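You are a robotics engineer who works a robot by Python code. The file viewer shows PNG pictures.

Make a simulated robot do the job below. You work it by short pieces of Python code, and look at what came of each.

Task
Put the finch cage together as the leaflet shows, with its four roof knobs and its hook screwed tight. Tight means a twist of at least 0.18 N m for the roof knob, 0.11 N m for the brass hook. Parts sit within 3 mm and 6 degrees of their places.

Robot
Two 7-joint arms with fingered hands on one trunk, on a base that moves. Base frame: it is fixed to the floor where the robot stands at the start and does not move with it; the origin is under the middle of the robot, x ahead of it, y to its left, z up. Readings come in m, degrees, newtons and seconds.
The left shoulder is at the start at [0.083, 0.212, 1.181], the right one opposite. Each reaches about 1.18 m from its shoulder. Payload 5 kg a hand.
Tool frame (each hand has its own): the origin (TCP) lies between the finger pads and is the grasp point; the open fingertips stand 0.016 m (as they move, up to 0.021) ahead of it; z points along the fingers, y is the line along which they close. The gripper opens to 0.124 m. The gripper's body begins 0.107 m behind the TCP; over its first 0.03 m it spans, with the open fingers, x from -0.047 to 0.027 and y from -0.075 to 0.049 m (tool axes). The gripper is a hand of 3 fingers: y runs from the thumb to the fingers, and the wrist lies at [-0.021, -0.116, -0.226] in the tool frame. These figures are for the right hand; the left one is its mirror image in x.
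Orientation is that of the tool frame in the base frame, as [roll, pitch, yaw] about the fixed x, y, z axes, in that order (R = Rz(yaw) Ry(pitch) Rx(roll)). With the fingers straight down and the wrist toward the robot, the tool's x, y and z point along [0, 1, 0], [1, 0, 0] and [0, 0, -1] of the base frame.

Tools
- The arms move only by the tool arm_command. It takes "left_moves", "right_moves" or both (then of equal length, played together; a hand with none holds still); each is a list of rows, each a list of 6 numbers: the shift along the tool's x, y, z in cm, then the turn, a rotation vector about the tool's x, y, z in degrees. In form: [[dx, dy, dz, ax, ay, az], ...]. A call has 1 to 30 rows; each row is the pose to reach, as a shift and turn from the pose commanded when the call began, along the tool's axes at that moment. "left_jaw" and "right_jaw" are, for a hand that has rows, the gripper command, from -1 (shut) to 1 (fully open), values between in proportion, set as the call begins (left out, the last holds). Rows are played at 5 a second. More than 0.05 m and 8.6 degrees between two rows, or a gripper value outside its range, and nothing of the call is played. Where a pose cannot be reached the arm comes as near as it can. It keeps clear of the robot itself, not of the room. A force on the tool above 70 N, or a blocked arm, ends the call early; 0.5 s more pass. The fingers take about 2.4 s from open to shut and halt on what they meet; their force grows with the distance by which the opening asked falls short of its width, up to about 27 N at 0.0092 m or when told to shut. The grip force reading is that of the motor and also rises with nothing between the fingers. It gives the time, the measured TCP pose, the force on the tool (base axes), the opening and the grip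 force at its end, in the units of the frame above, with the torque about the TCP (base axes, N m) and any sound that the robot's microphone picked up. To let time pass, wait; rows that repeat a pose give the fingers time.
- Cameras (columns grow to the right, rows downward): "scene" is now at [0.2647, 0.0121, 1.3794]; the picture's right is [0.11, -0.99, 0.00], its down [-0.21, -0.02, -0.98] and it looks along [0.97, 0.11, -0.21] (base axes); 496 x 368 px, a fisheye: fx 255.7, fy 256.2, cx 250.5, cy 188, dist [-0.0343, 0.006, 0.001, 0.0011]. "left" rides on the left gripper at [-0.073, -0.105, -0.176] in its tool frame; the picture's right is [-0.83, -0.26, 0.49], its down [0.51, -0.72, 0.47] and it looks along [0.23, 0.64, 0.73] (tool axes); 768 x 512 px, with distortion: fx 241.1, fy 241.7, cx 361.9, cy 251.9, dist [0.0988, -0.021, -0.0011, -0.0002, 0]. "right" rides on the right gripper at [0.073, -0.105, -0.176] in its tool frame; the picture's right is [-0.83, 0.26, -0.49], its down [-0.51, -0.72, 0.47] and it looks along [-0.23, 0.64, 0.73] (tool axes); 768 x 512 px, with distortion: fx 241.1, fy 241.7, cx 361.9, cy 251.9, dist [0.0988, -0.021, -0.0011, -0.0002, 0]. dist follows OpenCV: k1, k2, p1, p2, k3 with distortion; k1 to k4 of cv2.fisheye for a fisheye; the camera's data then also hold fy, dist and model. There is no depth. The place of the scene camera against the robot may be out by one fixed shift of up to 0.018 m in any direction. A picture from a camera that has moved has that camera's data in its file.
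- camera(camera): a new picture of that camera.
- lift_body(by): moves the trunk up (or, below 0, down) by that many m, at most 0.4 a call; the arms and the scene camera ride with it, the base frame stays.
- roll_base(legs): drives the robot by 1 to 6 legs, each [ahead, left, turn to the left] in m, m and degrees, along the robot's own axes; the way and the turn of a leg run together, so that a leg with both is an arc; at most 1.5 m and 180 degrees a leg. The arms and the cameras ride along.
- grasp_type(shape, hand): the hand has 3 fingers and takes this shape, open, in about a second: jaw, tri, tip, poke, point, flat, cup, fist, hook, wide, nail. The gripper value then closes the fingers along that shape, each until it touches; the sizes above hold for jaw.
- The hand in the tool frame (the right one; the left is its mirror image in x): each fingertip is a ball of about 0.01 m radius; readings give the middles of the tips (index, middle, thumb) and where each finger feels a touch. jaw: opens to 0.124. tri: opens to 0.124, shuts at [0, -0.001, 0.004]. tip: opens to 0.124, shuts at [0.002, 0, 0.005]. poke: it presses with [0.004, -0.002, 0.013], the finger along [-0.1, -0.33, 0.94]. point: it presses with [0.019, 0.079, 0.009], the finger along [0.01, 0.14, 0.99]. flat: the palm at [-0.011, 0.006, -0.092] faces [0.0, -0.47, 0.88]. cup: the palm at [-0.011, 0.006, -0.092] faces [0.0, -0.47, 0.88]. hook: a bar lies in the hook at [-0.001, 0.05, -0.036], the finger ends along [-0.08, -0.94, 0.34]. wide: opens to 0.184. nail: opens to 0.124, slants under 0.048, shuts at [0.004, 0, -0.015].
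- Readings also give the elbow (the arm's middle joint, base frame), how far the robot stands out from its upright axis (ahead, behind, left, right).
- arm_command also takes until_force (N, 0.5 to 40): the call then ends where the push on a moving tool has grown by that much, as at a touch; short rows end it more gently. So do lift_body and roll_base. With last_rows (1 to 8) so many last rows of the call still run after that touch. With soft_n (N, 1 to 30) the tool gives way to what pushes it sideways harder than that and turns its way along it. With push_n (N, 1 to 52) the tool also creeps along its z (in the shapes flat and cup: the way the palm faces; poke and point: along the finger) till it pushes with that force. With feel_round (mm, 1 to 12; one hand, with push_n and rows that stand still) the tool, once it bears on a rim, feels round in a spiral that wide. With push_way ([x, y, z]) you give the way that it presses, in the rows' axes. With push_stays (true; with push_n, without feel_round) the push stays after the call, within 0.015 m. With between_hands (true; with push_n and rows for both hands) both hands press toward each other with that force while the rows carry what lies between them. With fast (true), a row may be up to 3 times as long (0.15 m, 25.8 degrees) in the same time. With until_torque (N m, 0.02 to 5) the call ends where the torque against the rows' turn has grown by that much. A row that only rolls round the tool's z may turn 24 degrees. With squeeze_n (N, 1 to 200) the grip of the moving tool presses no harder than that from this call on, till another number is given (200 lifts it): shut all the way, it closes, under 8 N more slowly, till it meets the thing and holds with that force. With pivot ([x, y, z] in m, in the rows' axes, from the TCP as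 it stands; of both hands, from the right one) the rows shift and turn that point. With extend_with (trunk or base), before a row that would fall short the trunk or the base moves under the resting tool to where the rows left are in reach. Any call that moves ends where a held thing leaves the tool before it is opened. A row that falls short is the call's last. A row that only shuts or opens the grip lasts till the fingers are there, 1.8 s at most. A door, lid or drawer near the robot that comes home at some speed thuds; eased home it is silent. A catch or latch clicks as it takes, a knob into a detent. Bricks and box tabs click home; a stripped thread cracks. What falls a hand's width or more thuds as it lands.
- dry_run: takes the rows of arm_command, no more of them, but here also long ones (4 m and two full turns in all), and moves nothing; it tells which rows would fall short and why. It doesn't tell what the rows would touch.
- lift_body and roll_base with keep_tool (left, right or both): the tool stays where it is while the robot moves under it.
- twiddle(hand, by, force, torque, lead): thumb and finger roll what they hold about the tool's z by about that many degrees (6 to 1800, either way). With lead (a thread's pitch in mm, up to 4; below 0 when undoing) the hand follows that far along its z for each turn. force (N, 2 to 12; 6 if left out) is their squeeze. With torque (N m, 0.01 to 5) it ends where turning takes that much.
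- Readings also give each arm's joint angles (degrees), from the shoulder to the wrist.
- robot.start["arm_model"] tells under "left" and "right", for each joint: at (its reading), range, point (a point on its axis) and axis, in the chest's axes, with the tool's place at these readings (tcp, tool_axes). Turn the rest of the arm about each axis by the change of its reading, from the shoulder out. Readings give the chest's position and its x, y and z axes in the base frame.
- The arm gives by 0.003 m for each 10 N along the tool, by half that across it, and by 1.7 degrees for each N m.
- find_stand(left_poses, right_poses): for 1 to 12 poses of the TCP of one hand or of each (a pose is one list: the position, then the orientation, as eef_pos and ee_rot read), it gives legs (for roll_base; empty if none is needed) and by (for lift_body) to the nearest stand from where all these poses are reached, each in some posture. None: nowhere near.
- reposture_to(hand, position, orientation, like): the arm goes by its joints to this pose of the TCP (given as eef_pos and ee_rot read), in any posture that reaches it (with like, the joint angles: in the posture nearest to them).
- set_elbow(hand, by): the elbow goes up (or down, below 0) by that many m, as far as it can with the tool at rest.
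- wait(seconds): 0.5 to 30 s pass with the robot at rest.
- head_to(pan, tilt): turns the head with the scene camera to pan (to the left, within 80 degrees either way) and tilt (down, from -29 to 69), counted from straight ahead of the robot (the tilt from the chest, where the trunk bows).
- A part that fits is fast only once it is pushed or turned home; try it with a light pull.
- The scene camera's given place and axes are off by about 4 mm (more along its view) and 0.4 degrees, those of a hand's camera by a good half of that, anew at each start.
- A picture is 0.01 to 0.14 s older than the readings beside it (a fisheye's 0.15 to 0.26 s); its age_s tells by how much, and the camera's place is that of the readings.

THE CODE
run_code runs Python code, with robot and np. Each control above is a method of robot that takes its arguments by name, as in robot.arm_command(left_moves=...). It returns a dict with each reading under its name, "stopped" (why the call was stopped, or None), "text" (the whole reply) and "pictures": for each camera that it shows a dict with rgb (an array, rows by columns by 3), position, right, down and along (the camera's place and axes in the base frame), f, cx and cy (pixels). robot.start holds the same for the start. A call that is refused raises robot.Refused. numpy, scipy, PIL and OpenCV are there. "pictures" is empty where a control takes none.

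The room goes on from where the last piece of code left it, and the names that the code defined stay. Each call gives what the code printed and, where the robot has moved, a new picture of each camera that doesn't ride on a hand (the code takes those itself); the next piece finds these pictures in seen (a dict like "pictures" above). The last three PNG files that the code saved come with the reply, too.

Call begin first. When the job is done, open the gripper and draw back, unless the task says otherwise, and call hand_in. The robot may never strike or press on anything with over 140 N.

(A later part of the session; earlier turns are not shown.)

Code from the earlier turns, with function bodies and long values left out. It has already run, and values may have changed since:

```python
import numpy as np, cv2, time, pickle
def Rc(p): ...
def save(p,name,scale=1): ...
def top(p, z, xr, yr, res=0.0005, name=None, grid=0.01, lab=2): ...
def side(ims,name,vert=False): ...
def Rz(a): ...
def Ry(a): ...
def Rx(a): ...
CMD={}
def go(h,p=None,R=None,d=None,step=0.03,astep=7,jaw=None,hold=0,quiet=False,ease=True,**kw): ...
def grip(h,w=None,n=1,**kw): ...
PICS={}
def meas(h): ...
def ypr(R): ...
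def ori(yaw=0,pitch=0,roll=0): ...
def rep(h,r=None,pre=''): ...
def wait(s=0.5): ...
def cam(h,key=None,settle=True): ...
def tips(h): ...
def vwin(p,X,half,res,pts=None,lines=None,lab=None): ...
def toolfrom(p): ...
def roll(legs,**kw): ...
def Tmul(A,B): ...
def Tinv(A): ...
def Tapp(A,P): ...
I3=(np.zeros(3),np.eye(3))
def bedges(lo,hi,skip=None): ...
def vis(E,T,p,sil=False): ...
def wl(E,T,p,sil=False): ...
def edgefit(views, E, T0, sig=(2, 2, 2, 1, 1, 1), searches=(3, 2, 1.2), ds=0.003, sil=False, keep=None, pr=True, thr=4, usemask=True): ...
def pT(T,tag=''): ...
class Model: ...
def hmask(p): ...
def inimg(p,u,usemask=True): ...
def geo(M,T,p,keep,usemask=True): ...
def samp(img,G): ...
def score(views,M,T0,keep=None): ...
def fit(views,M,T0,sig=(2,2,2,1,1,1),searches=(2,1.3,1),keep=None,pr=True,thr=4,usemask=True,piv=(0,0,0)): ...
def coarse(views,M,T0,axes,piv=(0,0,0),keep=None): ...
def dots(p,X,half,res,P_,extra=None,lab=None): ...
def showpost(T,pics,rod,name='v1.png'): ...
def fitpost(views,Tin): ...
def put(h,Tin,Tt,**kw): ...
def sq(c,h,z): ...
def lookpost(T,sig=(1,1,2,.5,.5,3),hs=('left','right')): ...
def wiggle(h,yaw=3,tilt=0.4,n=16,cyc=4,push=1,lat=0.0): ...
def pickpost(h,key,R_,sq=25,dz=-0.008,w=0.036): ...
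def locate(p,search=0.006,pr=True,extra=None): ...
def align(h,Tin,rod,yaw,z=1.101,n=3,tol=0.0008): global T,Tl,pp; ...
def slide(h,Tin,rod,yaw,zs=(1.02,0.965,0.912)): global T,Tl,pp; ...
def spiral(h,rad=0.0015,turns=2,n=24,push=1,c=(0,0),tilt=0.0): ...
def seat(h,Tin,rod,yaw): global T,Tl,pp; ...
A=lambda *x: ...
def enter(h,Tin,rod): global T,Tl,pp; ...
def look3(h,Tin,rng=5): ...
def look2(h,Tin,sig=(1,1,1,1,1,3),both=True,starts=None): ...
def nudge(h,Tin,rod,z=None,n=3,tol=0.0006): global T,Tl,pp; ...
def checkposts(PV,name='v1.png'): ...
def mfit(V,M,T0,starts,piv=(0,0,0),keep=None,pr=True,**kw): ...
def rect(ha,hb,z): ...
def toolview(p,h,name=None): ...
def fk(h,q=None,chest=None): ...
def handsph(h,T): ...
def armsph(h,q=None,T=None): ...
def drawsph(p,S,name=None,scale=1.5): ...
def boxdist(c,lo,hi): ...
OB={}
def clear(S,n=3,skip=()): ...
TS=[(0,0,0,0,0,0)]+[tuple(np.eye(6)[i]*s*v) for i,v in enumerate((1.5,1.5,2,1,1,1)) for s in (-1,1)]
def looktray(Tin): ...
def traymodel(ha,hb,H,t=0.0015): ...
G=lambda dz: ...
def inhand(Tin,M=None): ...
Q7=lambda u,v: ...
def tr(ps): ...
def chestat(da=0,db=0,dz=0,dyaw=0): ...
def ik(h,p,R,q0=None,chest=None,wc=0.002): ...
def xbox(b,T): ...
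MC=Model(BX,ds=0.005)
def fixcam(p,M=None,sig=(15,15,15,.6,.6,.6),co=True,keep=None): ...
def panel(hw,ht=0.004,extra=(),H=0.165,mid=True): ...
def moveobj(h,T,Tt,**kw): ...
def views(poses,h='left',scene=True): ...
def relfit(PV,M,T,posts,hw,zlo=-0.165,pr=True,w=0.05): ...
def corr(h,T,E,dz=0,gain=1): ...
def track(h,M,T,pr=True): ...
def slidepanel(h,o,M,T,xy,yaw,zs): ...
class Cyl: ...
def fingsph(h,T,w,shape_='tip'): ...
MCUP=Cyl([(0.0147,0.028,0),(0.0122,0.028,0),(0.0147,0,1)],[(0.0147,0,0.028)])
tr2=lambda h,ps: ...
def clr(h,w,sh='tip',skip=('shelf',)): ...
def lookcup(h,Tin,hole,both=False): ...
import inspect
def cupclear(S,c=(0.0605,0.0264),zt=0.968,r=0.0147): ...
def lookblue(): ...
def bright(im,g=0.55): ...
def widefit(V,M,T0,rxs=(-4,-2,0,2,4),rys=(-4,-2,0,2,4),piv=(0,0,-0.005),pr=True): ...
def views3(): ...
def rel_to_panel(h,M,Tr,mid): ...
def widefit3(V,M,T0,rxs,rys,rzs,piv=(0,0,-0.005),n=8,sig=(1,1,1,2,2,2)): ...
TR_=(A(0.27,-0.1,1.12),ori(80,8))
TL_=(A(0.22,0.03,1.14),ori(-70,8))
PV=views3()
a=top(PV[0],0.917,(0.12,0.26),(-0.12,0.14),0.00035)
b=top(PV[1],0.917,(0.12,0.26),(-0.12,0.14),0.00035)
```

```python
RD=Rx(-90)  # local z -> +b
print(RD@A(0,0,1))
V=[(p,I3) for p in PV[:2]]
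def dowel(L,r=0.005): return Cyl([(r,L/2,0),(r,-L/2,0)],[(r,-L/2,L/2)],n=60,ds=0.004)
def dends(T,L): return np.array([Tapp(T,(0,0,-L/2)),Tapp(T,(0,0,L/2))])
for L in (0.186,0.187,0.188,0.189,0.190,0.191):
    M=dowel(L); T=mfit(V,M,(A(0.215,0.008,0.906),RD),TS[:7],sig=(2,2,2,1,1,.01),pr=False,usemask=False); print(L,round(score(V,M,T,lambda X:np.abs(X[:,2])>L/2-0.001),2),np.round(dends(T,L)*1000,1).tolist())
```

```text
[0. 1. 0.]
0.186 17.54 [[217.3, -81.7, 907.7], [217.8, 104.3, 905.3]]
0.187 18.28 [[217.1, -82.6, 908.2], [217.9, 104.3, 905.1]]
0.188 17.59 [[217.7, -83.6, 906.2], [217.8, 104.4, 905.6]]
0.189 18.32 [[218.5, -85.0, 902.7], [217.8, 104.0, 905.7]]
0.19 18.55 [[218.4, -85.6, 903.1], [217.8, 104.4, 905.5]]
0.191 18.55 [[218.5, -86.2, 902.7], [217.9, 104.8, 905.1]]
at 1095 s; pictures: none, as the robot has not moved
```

```python
pk1=PICS['k1']; pbr=PICS['br']
V=[(p,I3) for p in PV[:2]+[pk1,pbr]]
for a0 in (0.216,0.172):
  for L in (0.187,0.188,0.189,0.190):
    M=dowel(L); T=mfit(V,M,(A(a0,0.009,0.907),RD),TS[:7],sig=(2,2,2,.3,.3,.01),pr=False,usemask=False); print(L,round(score(V,M,T,lambda X:np.abs(X[:,2])>L/2-0.001),2),np.round(dends(T,L)*1000,1).tolist())
L=0.189; M=dowel(L); TD=[mfit(V,M,(A(a0,0.009,0.907),RD),TS[:7],sig=(2,2,2,.3,.3,.01),pr=False,usemask=False) for a0 in (0.216,0.172)]
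side([side([dots(p,dends(TD[0],L)[e],0.016,0.0001,M.pts(TD[0],p)) for p,_ in V],None) for e in (0,1)],'v1.png',True)
```

```text
0.187 34.5 [[217.8, -83.7, 905.9], [217.9, 103.3, 904.9]]
0.188 35.11 [[218.1, -84.5, 904.6], [217.9, 103.5, 905.0]]
0.189 35.93 [[218.2, -84.8, 904.3], [218.0, 104.2, 904.7]]
0.19 35.44 [[218.4, -85.2, 903.9], [218.0, 104.8, 904.7]]
0.187 33.45 [[173.2, -85.0, 903.6], [173.1, 102.0, 904.0]]
0.188 33.73 [[173.2, -85.0, 903.4], [173.0, 103.0, 904.5]]
0.189 35.11 [[173.2, -84.9, 903.7], [173.0, 104.1, 904.1]]
0.19 35.22 [[173.3, -85.4, 903.1], [173.0, 104.6, 904.2]]
at 1095 s; pictures: v1.png
```

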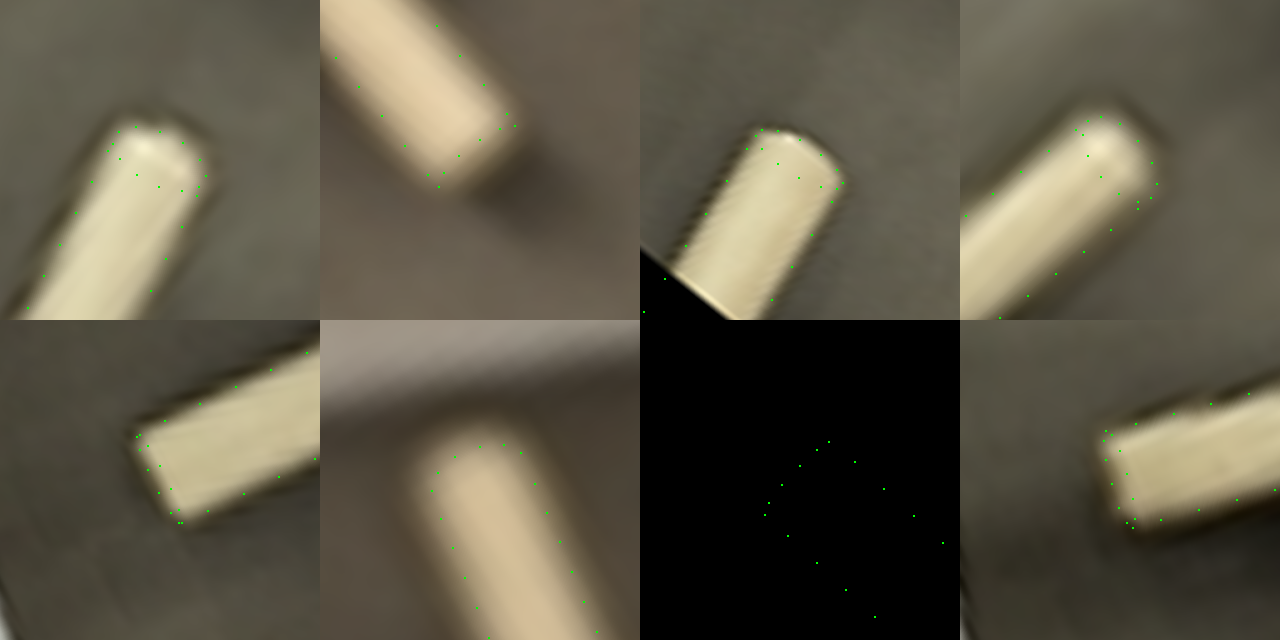

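```python
LD=0.190; MD=dowel(LD)
OB['k1']=((0.129,0.0285,0.89),(0.155,0.0545,0.925))
OB['perchN']=((0.168,-0.086,0.899),(0.178,0.105,0.9095)); OB['perchF']=((0.213,-0.086,0.899),(0.223,0.105,0.9095))
def chk(h,p,R,w=0.016,sh='tri',skip=('table',),n=3,q0=None,lab=''):
    T_=(np.array(p,float),R); q=ik(h,*T_,q0); S=armsph(h,q[0],T_)
    print(lab,h,np.round(q[0]),'err %.4f marg %.0f'%q[1:],'arm',clear(S,2,skip=skip),'fing',clear(fingsph(h,T_,w,sh),n-1,skip=skip)); return q[0]
for h in ('left','right'):
    for pt in (0,-3): chk(h,(0.218,0.0097,0.908),ori(0,pt),skip=('table','perchF'),lab='far p%d'%pt)
    chk(h,(0.173,0.0,0.908),ori(180,0),skip=('table','perchN'),lab='near180')
    chk(h,(0.218,0.0,0.908),ori(180,-8),skip=('table','perchF'),lab='far180')
    for pt in (0,8,15): chk(h,(0.026,0.0,0.9975),ori(0,pt),lab='back p%d'%pt)
    for pt in (0,8): chk(h,(-0.026,0.0,0.9975),ori(0,pt),lab='front p%d'%pt)
    for pt in (0,-15): chk(h,(-0.026,0.0,0.9975),ori(180,pt),lab='front180 p%d'%pt)
    for pt in (-15,-20): chk(h,(0.026,0.0,0.9975),ori(180,pt),lab='back180 p%d'%pt)
```

```text
far p0 left [ 77.  31. -86. 102.  31. -76.  78.] err 0.0000 marg 39 arm [(-0.005, 13, 'rodBL'), (-0.0, 12, 'rodBL')] fing [(0.002, 7, 'perchN'), (0.003, 6, 'perchN')]
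far p-3 left [ 79.  30. -87. 101.  36. -75.  77.] err 0.0000 marg 40 arm [(-0.0, 13, 'rodBL'), (0.007, 12, 'rodBL')] fing [(0.004, 7, 'perchN'), (0.005, 6, 'perchN')]
near180 left [  92.   13. -103.   64.  116.  -96. -130.] err 0.0002 marg 19 arm [(0.013, 14, 'leaf7'), (0.015, 14, 'leaf8')] fing [(0.002, 7, 'perchF'), (0.003, 6, 'perchF')]
far180 left [  92.   12. -101.   62.  110.  -93. -131.] err 0.0001 marg 22 arm [(0.011, 14, 'leaf8'), (0.015, 14, 'leaf7')] fing [(-0.006, 26, 'perchN'), (-0.005, 15, 'perchN')]
back p0 left [  97.   32. -105.  132.   38.  -89.  105.] err 0.0002 marg 12 arm [(0.023, 6, 'back'), (0.023, 7, 'back')] fing [(-0.008, 23, 'back'), (-0.005, 22, 'back')]
back p8 left [  94.   32. -107.  135.   28.  -94.  108.] err 0.0002 marg 9 arm [(0.035, 6, 'back'), (0.035, 7, 'back')] fing [(-0.003, 23, 'back'), (0.001, 24, 'back')]
back p15 left [  89.   32. -105.  136.   16.  -99.  106.] err 0.0003 marg 8 arm [(0.046, 6, 'back'), (0.046, 7, 'back')] fing [(0.003, 23, 'back'), (0.006, 24, 'back')]
front p0 left [  99.   30. -110.  138.   38.  -92.  113.] err 0.0003 marg 6 arm [(0.054, 7, 'sideL'), (0.056, 3, 'rodFL')] fing [(0.038, 16, 'cups'), (0.038, 26, 'cups')]
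front p8 left [  98.   28. -113.  140.   28.  -98.  117.] err 0.0003 marg 4 arm [(0.051, 3, 'rodFL'), (0.051, 5, 'rodFL')] fing [(0.041, 26, 'cups'), (0.042, 16, 'cups')]
front180 p0 left [  96.   26. -100.  105.  118.  -87. -103.] err 0.0001 marg 28 arm [(0.052, 7, 'postFR'), (0.055, 7, 'rodFR')] fing [(0.045, 6, 'cups'), (0.045, 7, 'cups')]
front180 p-15 left [  98.   27. -101.  115.  104.  -81.  -95.] err 0.0000 marg 29 arm [(0.045, 7, 'postFR'), (0.049, 7, 'rodFR')] fing [(0.05, 9, 'cups'), (0.051, 8, 'cups')]
back180 p-15 left [  99.   26. -101.  108.  106.  -83. -101.] err 0.0000 marg 32 arm [(0.038, 11, 'back'), (0.051, 7, 'sideR')] fing [(0.013, 3, 'back'), (0.014, 4, 'back')]
back180 p-20 left [ 100.   27. -101.  111.  101.  -81.  -98.] err 0.0000 marg 33 arm [(0.046, 11, 'back'), (0.05, 7, 'sideR')] fing [(0.016, 6, 'back'), (0.017, 5, 'back')]
far p0 right [ 77.  31. -86. 103.  31. -76.  77.] err 0.0000 marg 39 arm [(-0.011, 13, 'rodBR'), (-0.006, 14, 'rodBR')] fing [(0.002, 7, 'perchN'), (0.003, 6, 'perchN')]
far p-3 right [ 78.  31. -87. 101.  36. -75.  76.] err 0.0000 marg 40 arm [(-0.006, 13, 'rodBR'), (-0.003, 14, 'rodBR')] fing [(0.004, 7, 'perchN'), (0.005, 6, 'perchN')]
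near180 right [  92.   15. -103.   66.  116.  -96. -131.] err 0.0002 marg 19 arm [(0.031, 0, 'wall'), (0.038, 6, 'back')] fing [(-0.0, 25, 'k1'), (0.001, 24, 'k1')]
far180 right [  92.   15. -101.   64.  110.  -93. -132.] err 0.0001 marg 22 arm [(0.019, 0, 'wall'), (0.046, 0, 'leaf8')] fing [(-0.006, 26, 'perchN'), (-0.005, 15, 'perchN')]
back p0 right [  95.   37. -104.  134.   37.  -88.  102.] err 0.0002 marg 10 arm [(0.023, 6, 'back'), (0.023, 7, 'back')] fing [(-0.008, 23, 'back'), (-0.005, 22, 'back')]
back p8 right [  91.   36. -104.  136.   25.  -93.  104.] err 0.0002 marg 8 arm [(0.035, 6, 'back'), (0.035, 7, 'back')] fing [(-0.003, 23, 'back'), (0.001, 24, 'back')]
back p15 right [  83.   37. -100.  138.   13.  -98.  100.] err 0.0003 marg 6 arm [(0.042, 14, 'rodFR'), (0.043, 13, 'rodFR')] fing [(0.003, 23, 'back'), (0.006, 24, 'back')]
front p0 right [  97.   35. -108.  140.   36.  -92.  110.] err 0.0003 marg 4 arm [(0.055, 7, 'sideR'), (0.056, 3, 'rodFR')] fing [(0.038, 16, 'cups'), (0.038, 26, 'cups')]
front p8 right [  94.   34. -110.  142.   25.  -98.  112.] err 0.0004 marg 2 arm [(0.051, 3, 'rodFR'), (0.051, 5, 'rodFR')] fing [(0.041, 26, 'cups'), (0.042, 16, 'cups')]
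front180 p0 right [  97.   29. -101.  107.  118.  -87. -105.] err 0.0001 marg 28 arm [(0.052, 7, 'postFL'), (0.054, 7, 'sideL')] fing [(0.045, 6, 'cups'), (0.045, 7, 'cups')]
front180 p-15 right [  99.   30. -101.  117.  104.  -82.  -96.] err 0.0000 marg 27 arm [(0.045, 7, 'postFL'), (0.049, 7, 'rodFL')] fing [(0.05, 9, 'cups'), (0.051, 8, 'cups')]
back180 p-15 right [  99.   29. -101.  109.  106.  -83. -102.] err 0.0000 marg 32 arm [(0.038, 11, 'back'), (0.05, 7, 'sideL')] fing [(0.013, 3, 'back'), (0.014, 4, 'back')]
back180 p-20 right [ 100.   30. -101.  113.  100.  -82.  -99.] err 0.0000 marg 31 arm [(0.046, 11, 'back'), (0.049, 7, 'sideL')] fing [(0.016, 6, 'back'), (0.017, 5, 'back')]
at 1095 s; pictures: none, as the robot has not moved
```

```python
go('right',A(0.2,-0.2,1.10),ori(85,15),quiet=True)
P_=[(A(0.19,0.02,1.14),ori(-130,4)),(A(0.173,0.0,1.12),ori(-179.9,0)),(A(0.173,0.0,1.0),ori(-179.9,0)),(A(0.173,0.0,0.908),ori(-179.9,0))]
tr2('left',P_)
grip('left',0.017,2,squeeze_n=6)
go('left',*P_[0],quiet=True); go('left',*P_[1]); print(clr('left',0.017,'tri',skip=()))
go('left',*P_[2],step=0.02,until_force=4); print(clr('left',0.017,'tri',skip=()))
pl=cam('left'); pr_=cam('right',None,False); save(pl,'l.png',1.3); save(pr_,'r.png',1.3)
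```

```text
every row is in reach
L t=1098 p=[0.2222 0.0509 1.1404] o=[  0.1  -8.4 -74.7] F=[-0.7 -0.8 -0.2] T=[0.01 0.01 0.03] w=0.018 g=0.1 elb=[-0.09  0.52  1.27] |left_mean force: [-0.21, 0.09, -0.09]
L t=1102 p=[0.1716 0.0002 1.1192] o=[   0.1   -0.1 -179.7] F=[-0.1 -0.6 -0.2] T=[-0.   -0.01 -0.02] w=0.0184 g=0.1 elb=[0.01 0.33 1.37]
[(0.032, 0, 'wall'), (0.061, 39, 'back'), (0.061, 49, 'back')]
L t=1108 p=[ 0.1732 -0.0001  1.0004] o=[   0.1   -0.1 -179.7] F=[-0.   0.5 -0.4] T=[-0.02  0.    0.01] w=0.0184 g=0.2 elb=[0.01 0.32 1.31]
[(0.021, 46, 'back'), (0.024, 45, 'back'), (0.026, 36, 'back')]
at 1108 s; pictures: scene, l.png, r.png
```

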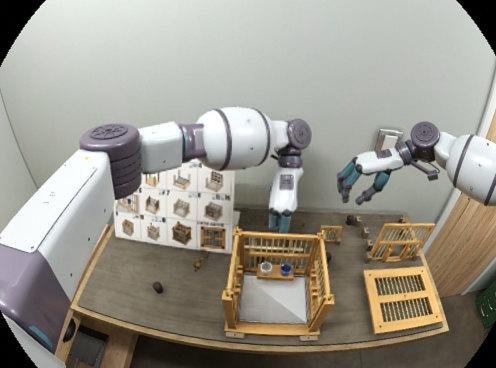

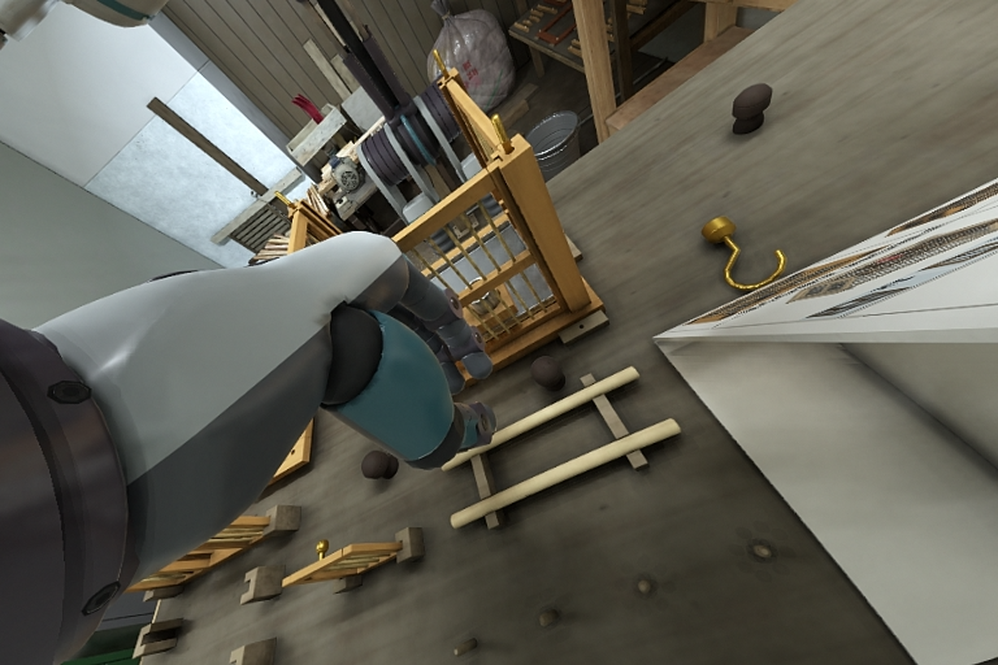

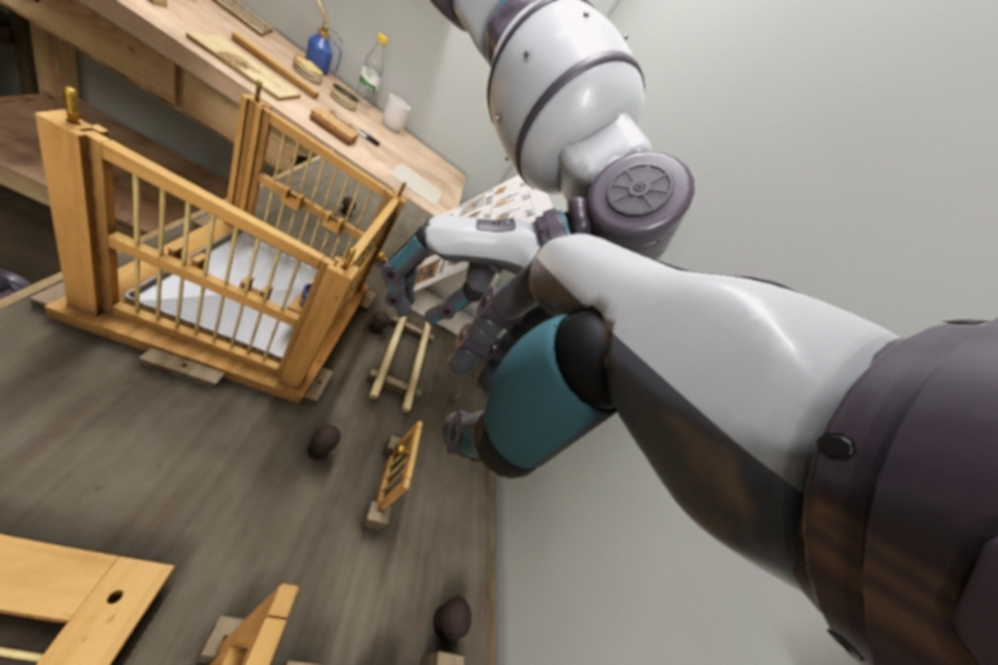

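```python
PICS['h1']=locate(pl); locate(pr_)
for q_ in (pl,pr_): fixcam(q_,sig=(1,1,1,.15,.15,.15),co=False)
V=[(p,I3) for p in [PICS['p1'],PICS['p2'],pl,pr_]]
TD=[mfit(V,MD,(A(a0,0.0097,0.904),RD),TS[:7],sig=(2,2,2,.3,.3,.01),pr=False,usemask=True) for a0 in (0.218,0.173)]
for T_ in TD: print(np.round(dends(T_,LD)*1000,1).tolist())
def curq(h): return np.array(robot.wait(seconds=0.5)[h+'_joint angles'])
q0=curq('left'); print(q0)
chk('left',(0.173,0.0,0.909),ori(180,0),skip=('table','perchN'),q0=q0)
Tl=toolfrom(pl); pT(Tl,'tool'); CMD['left']=Tl
tp=tips('left'); m=meas('left'); loc=(tp-m[0])@m[1]; print(np.round(loc,4)); midL=((loc[0]+loc[1])/2+loc[2])/2
go('left',A(0.173,0.0,0.93),ori(180,0),step=0.012,until_force=3); print(clr('left',0.017,'tri',skip=()))
pl=locate(cam('left')); pr_=locate(cam('right',None,False)); Tl=toolfrom(pl); pT(Tl,'tool')
Tn=mfit([(pl,I3)],MD,TD[1],TS[:7],sig=(1,1,.5,.3,.3,.01),pr=True); print(np.round(dends(Tn,LD)*1000,1).tolist())
tp=Tapp(Tl,loc)
side([dots(p,A(0.18,0.0,0.92),0.07,0.00022,np.vstack([MD.pts(Tn,p),tp])) for p in (pl,pr_)],'v1.png')
```

```text
loc left [('s1', 0.1), ('h1', 0.1)] [ 0.7 -0.4 -1.1] [0.05 0.04 0.06]
loc right [('s1', 0.2), ('s2', 0.6), ('s4', 0.7), ('s6', 0.5), ('h1', 0.1)] [ 0.7  0.6 -0.2] [-0.08 -0.03  0.  ]
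fit n [(553, 571)] med px 0.23 d [0.49 0.06 0.87] [-0.01 -0.07  0.02]
fit n [(858, 1001)] med px 0.24 d [-0.05  0.58 -0.27] [-0.03  0.08  0.09]
[[218.0, -85.5, 904.5], [218.1, 104.5, 905.0]]
[[173.0, -85.6, 904.7], [173.0, 104.4, 904.8]]
[  96.4   15.2  -98.1   70.   118.6 -100.6 -124.3]
 left [  92.   13. -103.   65.  116.  -96. -130.] err 0.0002 marg 19 arm [(0.014, 14, 'leaf7'), (0.015, 14, 'leaf8')] fing [(0.003, 7, 'perchF'), (0.003, 15, 'k1')]
tool [ 174.6   -0.1 1000.7] [-179.94    0.09  -89.71]
[[-0.0124  0.0181  0.005 ]
 [ 0.0124  0.0181  0.0052]
 [ 0.0002 -0.0194  0.0032]]
L t=1112 p=[0.1715 0.0014 0.9284] o=[  0.   -0.  179.8] F=[-0.3 -0.6  0.3] T=[ 0.01 -0.01  0.  ] w=0.0184 g=0.1 elb=[0.01 0.31 1.27]
[(0.003, 40, 'k1'), (0.004, 39, 'k1'), (0.004, 41, 'k1')]
loc left [('s1', 0.0)] [ 0.3  0.3 -0. ] [-0.04  0.03  0.01]
loc right [('s1', 0.3), ('s2', 0.5), ('s4', 0.4), ('s6', 0.1), ('h1', 0.0)] [0.  0.8 0.2] [-0.07 -0.01 -0.04]
tool [173.2   1.3 929.2] [-179.9    -0.04  -90.17]
score 10.50 fit n [(56, 56)] med px 0.12 d [ 0.04 -0.06  0.03] [-0.01 -0.01 -0.  ]
[[171.5, -85.1, 903.6], [172.4, 104.9, 903.5]]
at 1113 s; pictures: scene, v1.png
```

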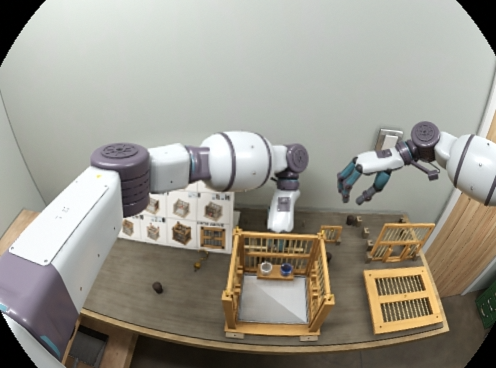

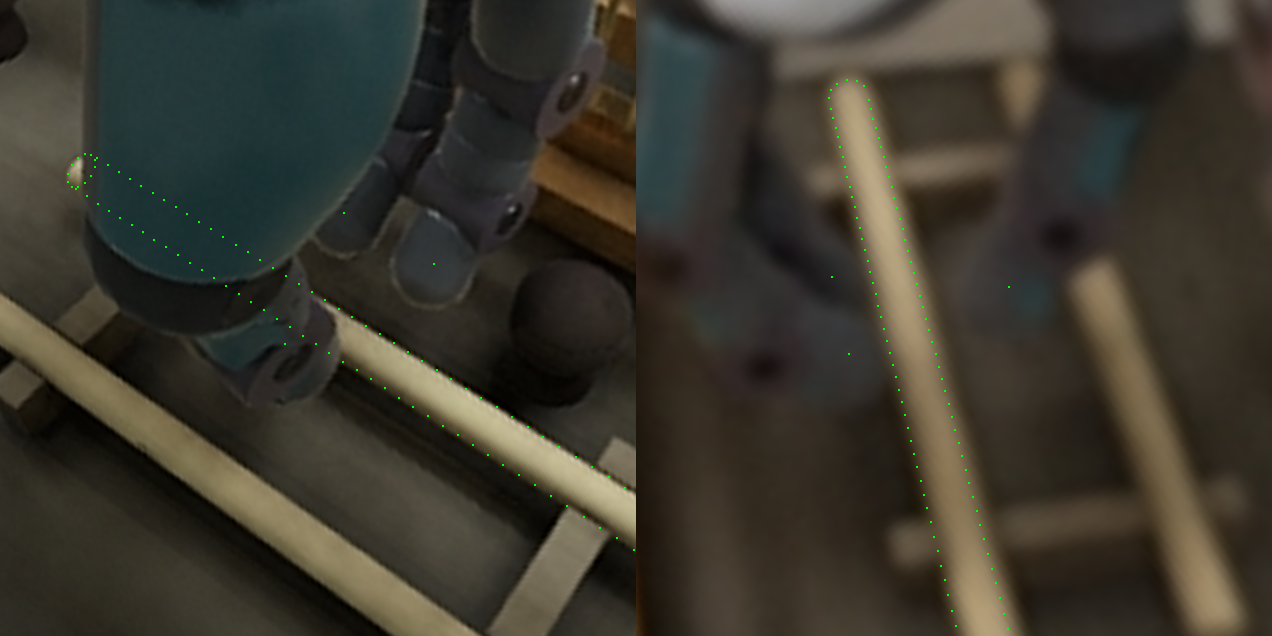

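```python
r=go('left',d=[-0.0012,-0.0018,-0.015],step=0.004,until_force=2,filt=0)
def dowelrel(h,Tn,o=None,show=True):
    p=locate(cam(h),pr=False); p2=locate(cam(o,None,False),pr=False) if o else None
    Tl=toolfrom(p); Tn=mfit([(p,I3)],MD,Tn,TS[:7],sig=(1,1,.5,.3,.3,.01),pr=False)
    tp=tips(h); m=meas(h); loc=(tp-m[0])@m[1]; mid=((loc[0]+loc[1])/2+loc[2])/2
    e=Tapp(Tl,mid)-Tn[0]; pT(Tl,'tool'); print('dowel',np.round(dends(Tn,LD)*1000,1).tolist(),'mid-dowel',np.round(e*1000,1))
    if show: side([dots(q_,Tapp(Tl,mid),0.05,0.00016,np.vstack([MD.pts(Tn,q_),Tapp(Tl,loc)])) for q_ in (p,p2) if q_],'v1.png')
    return Tl,Tn,e
Tl,Tn,e=dowelrel('left',(A(0.1728,0.0095,0.9045),RD),'right')
r=go('left',d=[-e[0],0,-e[2]-0.0004],step=0.001,until_force=1.5,filt=0,ease=False)
Tl,Tn,e=dowelrel('left',(A(0.1728,0.0095,0.9045),RD),'right')
```

```text
L t=1114 p=[ 0.1687 -0.0016  0.9144] o=[  0.   -0.  179.8] F=[-0.8  0.3 -0.7] T=[-0.02 -0.02  0.  ] w=0.0184 g=0.0 elb=[0.01 0.3  1.26]
tool [172.   -1.2 916.3] [-179.93   -0.03  -90.27]
dowel [[172.6, -85.2, 904.2], [173.0, 104.8, 904.3]] mid-dowel [ -0.1 -11.1   7.9]
L t=1117 p=[ 0.1702 -0.0024  0.9072] o=[  0.   -0.  179.8] F=[ 0.5 -0.5  0.1] T=[ 0.01  0.04 -0.01] w=0.0179 g=0.0 elb=[0.01 0.3  1.26] STOP:stopped in row 9 (left hand): the force on the tool changed by as much as was asked; the commanded pose now lies on the row's line, as far along as the tool got |left_touch: [[-0.0064, 0.0196, 0.0163], None, None] |stopped in row 9 (left hand): the force on the tool changed by as much as was asked; the commanded pose now lies on the row's line, as far along as the tool got
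tool [172.5  -1.8 909. ] [-179.93    0.08  -90.18]
dowel [[172.6, -85.3, 903.7], [172.6, 104.7, 903.8]] mid-dowel [  0.5 -11.5   1.2]
at 1118 s; pictures: scene, v1.png
```

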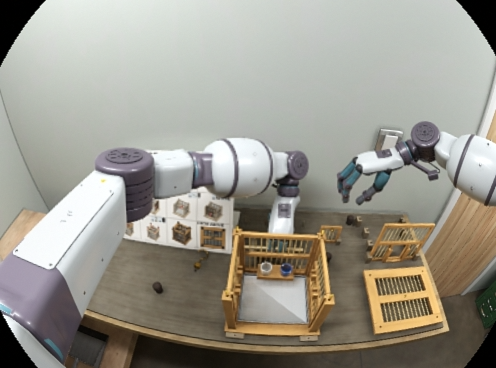

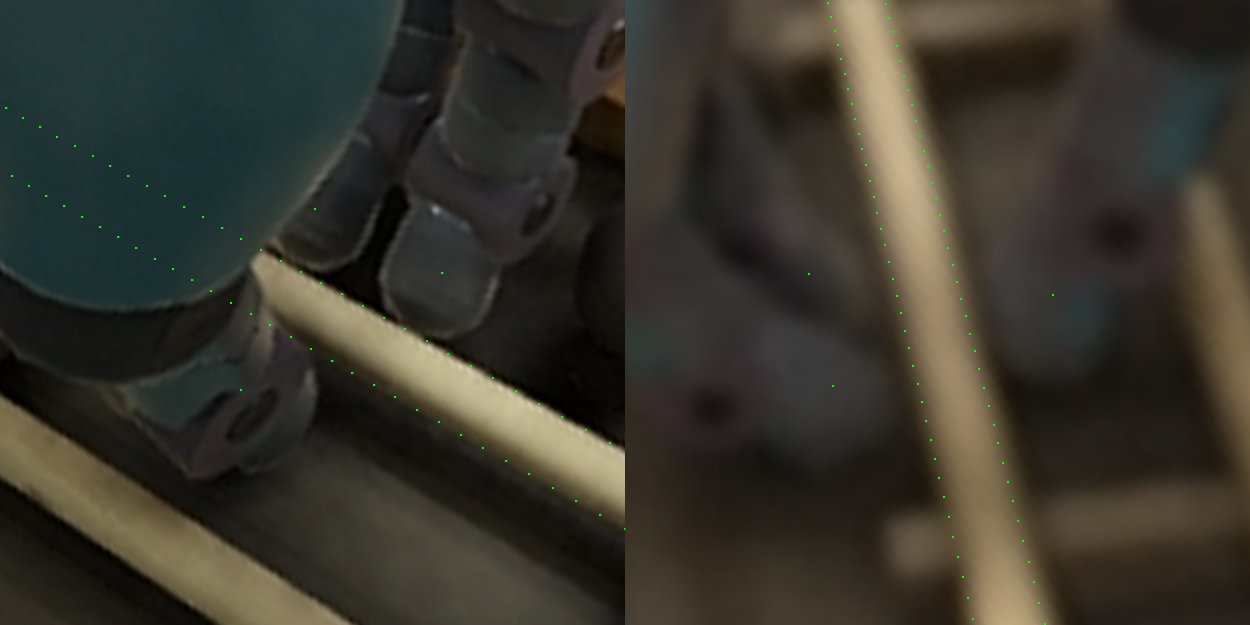

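```python
p_,R_=CMD['left']
go('left',p_+[0,0,0.002],R_,quiet=True,filt=0)
go('left',p_+[0,0,0.002],ori(180,2.5),astep=1,quiet=True,filt=0)
r=go('left',d=[0,0,-0.004],step=0.0007,until_force=1.2,filt=0,ease=False)
print(clr('left',0.017,'tri',skip=('table','perchN')))
Tl,Tn,e=dowelrel('left',(A(0.1728,0.0095,0.9045),RD),'right')
```

```text
L t=1120 p=[ 0.1709 -0.0009  0.9097] o=[  0.2  -2.1 179.9] F=[-0.3  0.6  2.5] T=[ 0.02 -0.02  0.02] w=0.0163 g=0.1 elb=[0.01 0.29 1.26] STOP:stopped in row 4 (left hand): the force on the tool changed by as much as was asked; the commanded pose now lies on the row's line, as far along as the tool got |left_touch: [None, None, [-0.0046, -0.0233, 0.0173]] |stopped in row 4 (left hand): the force on the tool changed by as much as was asked; the commanded pose now lies on the row's line, as far along as the tool got
[(0.004, 29, 'perchF'), (0.004, 30, 'perchF'), (0.004, 38, 'k1')]
tool [172.   -0.9 909.8] [177.8  -0.3 -90.2]
dowel [[171.2, -85.1, 903.6], [172.1, 104.9, 903.2]] mid-dowel [  0.3 -11.2   1.9]
at 1121 s; pictures: scene, v1.png
```

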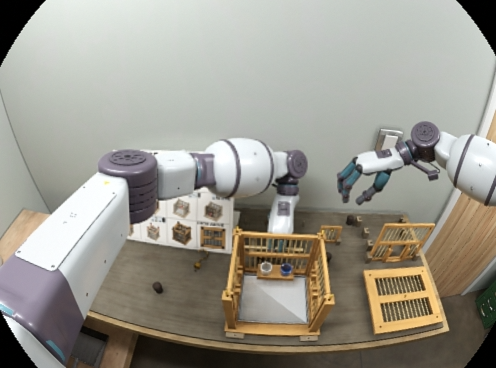

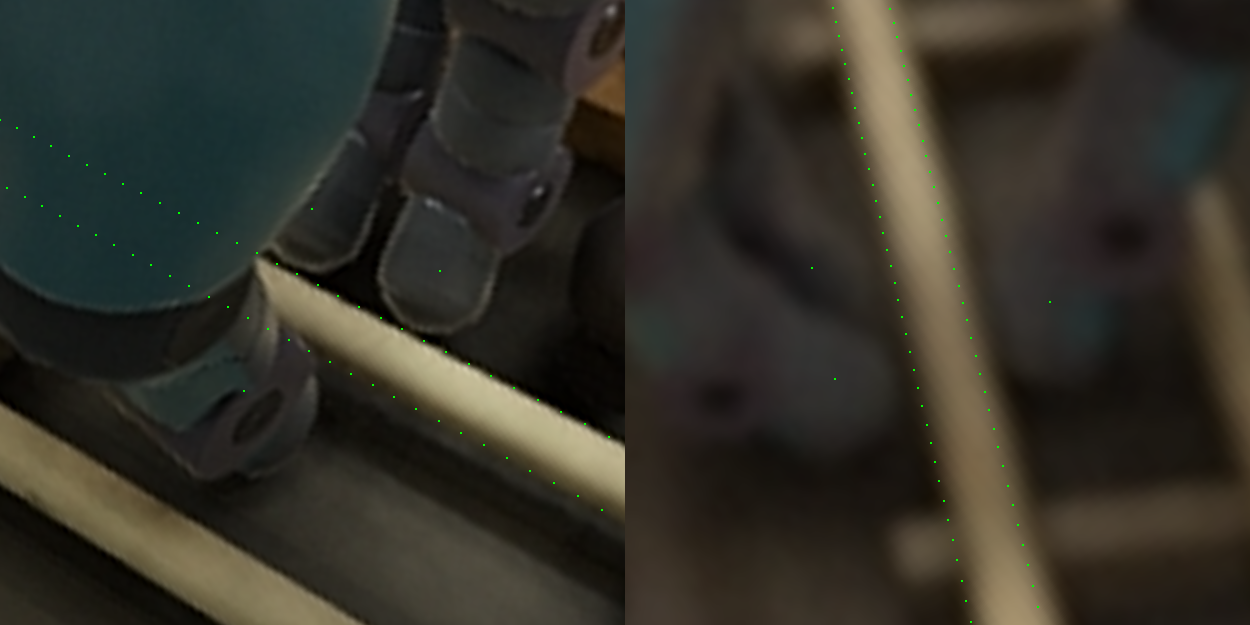

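```python
p_,R_=CMD['left']
go('left',p_+[0,0,0.0015],ori(180,-0.3),astep=1,quiet=True,filt=0)
r=go('left',d=[0,0,-0.004],step=0.0005,until_force=1.0,filt=0,ease=False)
r=grip('left',None,3,squeeze_n=5); print(r['left_fingertips'])
r=go('left',d=[0,0,0.015],step=0.003,until_force=4,filt=0,hold=2); print(r['left_fingertips'])
def dowelin(h,o,Tn,show=True):
    P=[locate(cam(h),pr=False),locate(cam(o,None,False),pr=False),cam('scene',None,False)]
    for p in P:
        T_=fit([(p,I3)],MC,I3,sig=(1,1,1,.15,.15,.15) if p['cam']!='scene' else (3,3,3,.3,.3,.3),searches=(2,1.3,1,1),piv=(0,0,1.0),pr=False)
        Ti=Tinv(T_); R=Ti[1]@Rc(p); p['position']=Tapp(Ti,p['position']); p['right'],p['down'],p['along']=R.T
    Tl=toolfrom(P[0]); V=[(p,I3) for p in P]
    st=[(0,0,0,rx,ry,0) for rx in (-3,0,3) for ry in (-3,0,3)]+TS[1:7]
    Tn=mfit(V,MD,Tn,st,sig=(1.5,1.5,2,3,3,.01),pr=True)
    Tin=Tmul(Tinv(Tl),Tn); print('dowel',np.round(dends(Tn,LD)*1000,1).tolist(),'in hand',np.round(dends(Tin,LD)*1000,1).tolist())
    if show: side([dots(q_,Tn[0],0.115,0.00046,MD.pts(Tn,q_)) for q_ in P],'v1.png')
    return Tl,Tn,Tin,P
Tl,Tn,TinD,P=dowelin('left','right',(A(0.1728,0.0095,0.9195),RD))
```

```text
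L t=1124 p=[ 0.1699 -0.0007  0.9092] o=[  0.   -0.1 180. ] F=[-0.3 -0.4  1. ] T=[-0.01  0.03  0.01] w=0.0171 g=0.1 elb=[0.01 0.3  1.26] STOP:stopped in row 6 (left hand): the force on the tool changed by as much as was asked; the commanded pose now lies on the row's line, as far along as the tool got |left_touch: [None, None, [-0.004, -0.024, 0.0172]] |stopped in row 6 (left hand): the force on the tool changed by as much as was asked; the commanded pose now lies on the row's line, as far along as the tool got
L t=1125 p=[ 0.1702 -0.0005  0.9093] o=[  0.   -0.1 180. ] F=[1.7 0.1 0.7] T=[ 0.03 -0.04  0.01] w=0.0043 g=4.4 elb=[0.01 0.3  1.26] |left_mean force: [0.27, -0.14, 0.74] |left_touch: [[-0.0125, 0.0043, 0.003], [0.0119, 0.0048, 0.0018], [-0.0013, -0.0079, 0.0051]]
[[-0.0117, 0.012, 0.0052], [0.0126, 0.0121, 0.0052], [0.0003, -0.0147, 0.0043]]
L t=1127 p=[ 0.1697 -0.001   0.9227] o=[  0.   -0.1 180. ] F=[ 0.6 -0.2 -0.1] T=[0.   0.01 0.02] w=0.0048 g=4.6 elb=[0.01 0.3  1.26] |left_mean force: [-0.09, 0.23, 0.02] |left_touch: [[-0.0121, 0.004, 0.0029], [0.0126, 0.0046, 0.0017], [-0.0004, -0.0057, 0.0019]]
[[-0.0117, 0.012, 0.0052], [0.0126, 0.0121, 0.0052], [0.0003, -0.0147, 0.0043]]
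score 26.50 fit n [(53, 53), (99, 106), (108, 112)] med px 0.16 d [ 0.09  0.33 -0.12] [ 0.32 -0.09 -0.  ]
dowel [[171.3, -85.4, 920.0], [173.5, 104.6, 920.6]] in hand [[84.2, 2.0, 5.3], [-105.8, 0.6, 5.0]]
at 1128 s; pictures: scene, v1.png
```

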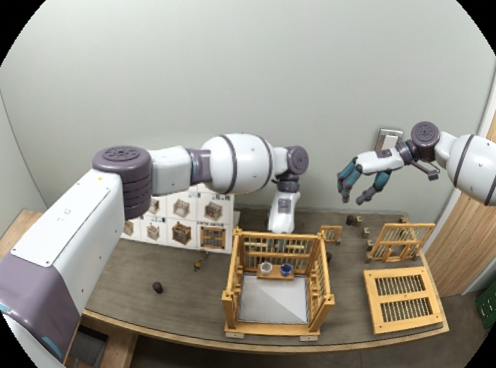

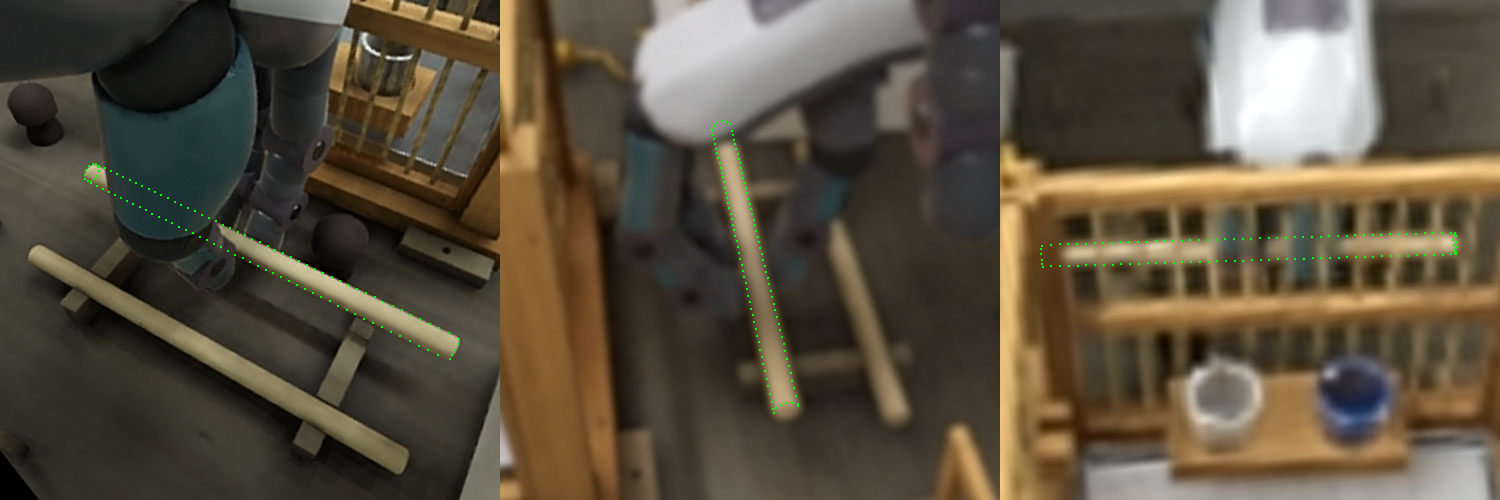

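```python
r=wait(4); rep('left',r)
Tl,Tn,TinD,P=dowelin('left','right',(Tn[0]+[0,0,0.002],RD))
a=P[0]; save(a,'l.png',1.5)
```

```text
L t=1132 p=[ 0.1697 -0.0011  0.9226] o=[  0.   -0.1 180. ] F=[-1.  -0.4  0. ] T=[-0.01  0.    0.  ] w=0.0048 g=5.3 elb=[0.01 0.3  1.27] |left_mean force: [0.1, 0.01, -0.02] |left_touch: [[-0.0124, 0.0046, 0.0032], [0.0126, 0.0042, 0.0017], [0.0002, -0.0047, 0.0019]]
score 26.51 fit n [(56, 56), (101, 106), (110, 112)] med px 0.17 d [-0.03  0.04  0.01] [-0.06 -0.04 -0.  ]
dowel [[171.6, -85.3, 919.1], [173.3, 104.6, 921.3]] in hand [[84.5, 0.7, 4.4], [-105.5, -0.6, 2.5]]
at 1132 s; pictures: scene, v1.png, l.png
```

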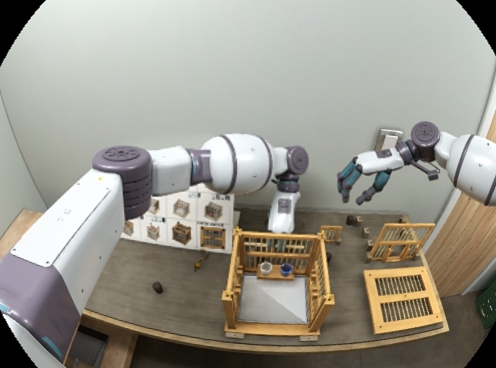

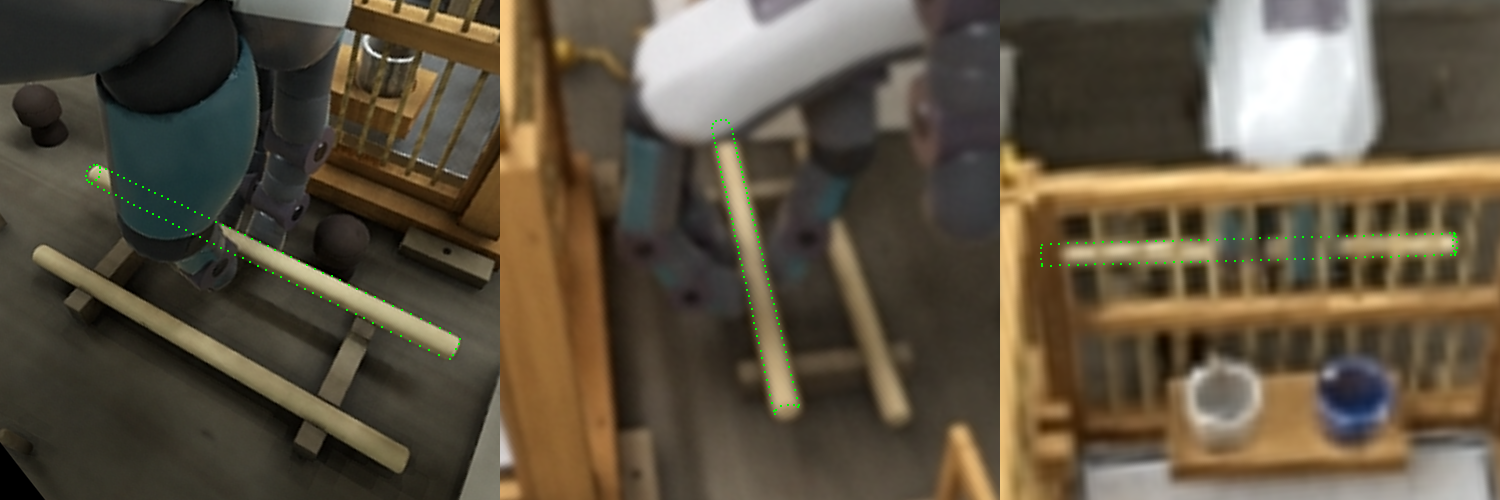

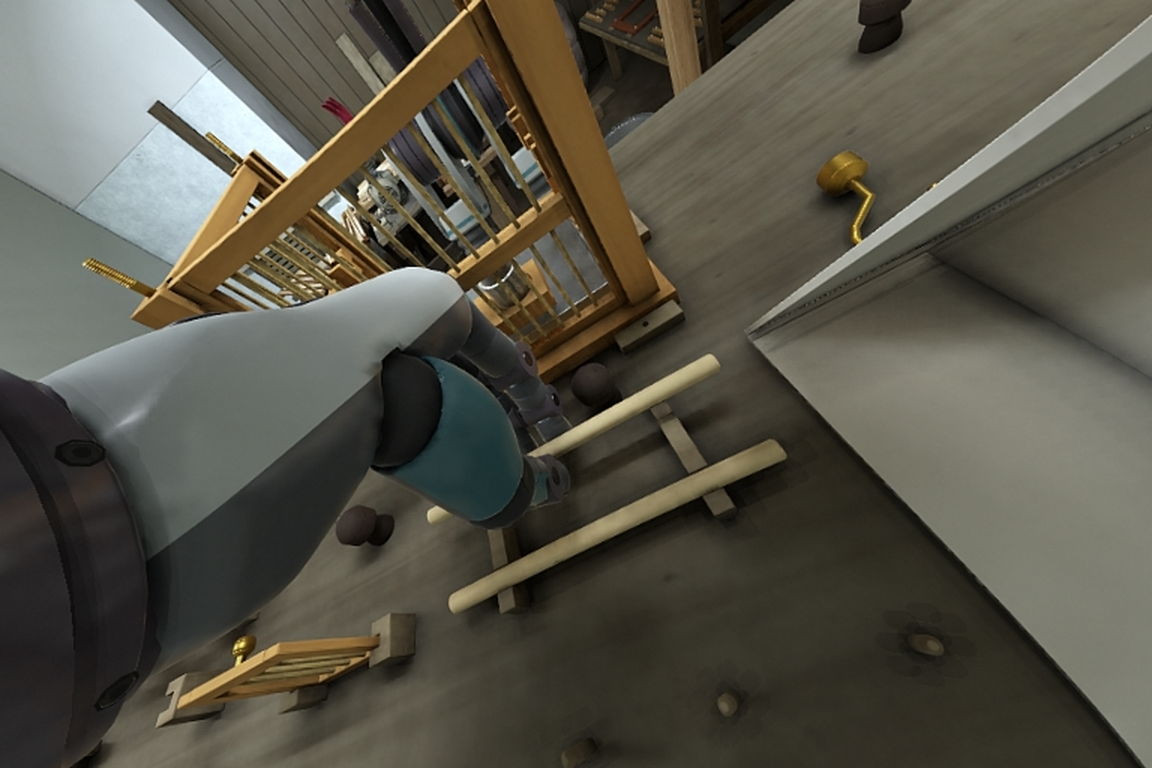

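```python
def dT(a,z,yaw=0,th=-15,b=-0.0003): return (A(a,b,z),Rz(yaw)@Ry(th)@RD)
P_=[Tmul(T_,Tinv(TinD)) for T_ in (dT(0.173,1.0,0,0,0.0095),dT(0.17,1.135,0,-5,0.005),dT(0.01,1.135,20),dT(0.01,1.032,20),dT(0.02,1.03,0),dT(0.0256,0.9935,0))]
tr2('left',P_)
q0=curq('left')
for T_ in P_: q0=chk('left',*T_,w=0.008,q0=q0,skip=('table','perchN'))
go('left',*P_[0],step=0.015,quiet=True); go('left',*P_[1],step=0.02,quiet=True)
go('left',*P_[2],step=0.02,astep=4)
go('right',A(0.08,-0.2,1.13),ori(70,15),quiet=True)
Tl,Tn,TinD,P=dowelin('left','right',dT(0.01,1.135,20))
```

```text
every row is in reach
 left [ 100.   15. -103.   70.  123.  -98. -126.] err 0.0002 marg 17 arm [(0.03, 0, 'wall'), (0.039, 8, 'leaf8')] fing [(0.023, 23, 'back'), (0.026, 22, 'back')]
 left [ 111.   17. -102.   78.  128.  -99. -121.] err 0.0002 marg 16 arm [(0.054, 0, 'wall'), (0.09, 12, 'wall')] fing [(0.075, 26, 'back'), (0.076, 16, 'back')]
 left [108.  29. -93. 112. 116. -82. -79.] err 0.0000 marg 32 arm [(0.135, 7, 'rodFR'), (0.144, 6, 'rodFR')] fing [(0.078, 9, 'back'), (0.078, 26, 'sideR')]
 left [ 99.  29. -95. 111. 106. -79. -80.] err 0.0000 marg 33 arm [(0.053, 7, 'sideR'), (0.059, 7, 'rodFR')] fing [(0.032, 5, 'back'), (0.032, 6, 'back')]
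 left [ 102.   26. -100.  109.  109.  -83.  -99.] err 0.0000 marg 32 arm [(0.061, 7, 'sideR'), (0.063, 7, 'rodFR')] fing [(0.024, 5, 'back'), (0.024, 6, 'back')]
 left [  99.   25. -100.  108.  106.  -82. -100.] err 0.0000 marg 33 arm [(0.039, 11, 'back'), (0.041, 7, 'sideR')] fing [(0.016, 3, 'back'), (0.017, 4, 'back')]
L t=1140 p=[ 0.0132 -0.0112  1.1362] o=[   0.5   15.1 -159.6] F=[0.6 0.3 0.3] T=[ 0.   -0.04 -0.03] w=0.0059 g=4.7 elb=[-0.02  0.42  1.4 ] |left_touch: [[-0.0111, 0.0037, 0.0016], [0.0126, 0.0032, 0.0021], [0.0018, -0.0052, 0.0012]]
score 24.29 fit n [(55, 56), (86, 106), (100, 118)] med px 0.27 d [-0.04  0.03 -0.05] [-0.07 -0.01 -0.  ]
dowel [[42.4, -89.5, 1136.1], [-20.2, 89.9, 1134.1]] in hand [[85.2, 0.4, 1.3], [-104.8, -2.3, 1.1]]
at 1142 s; pictures: scene, v1.png
```

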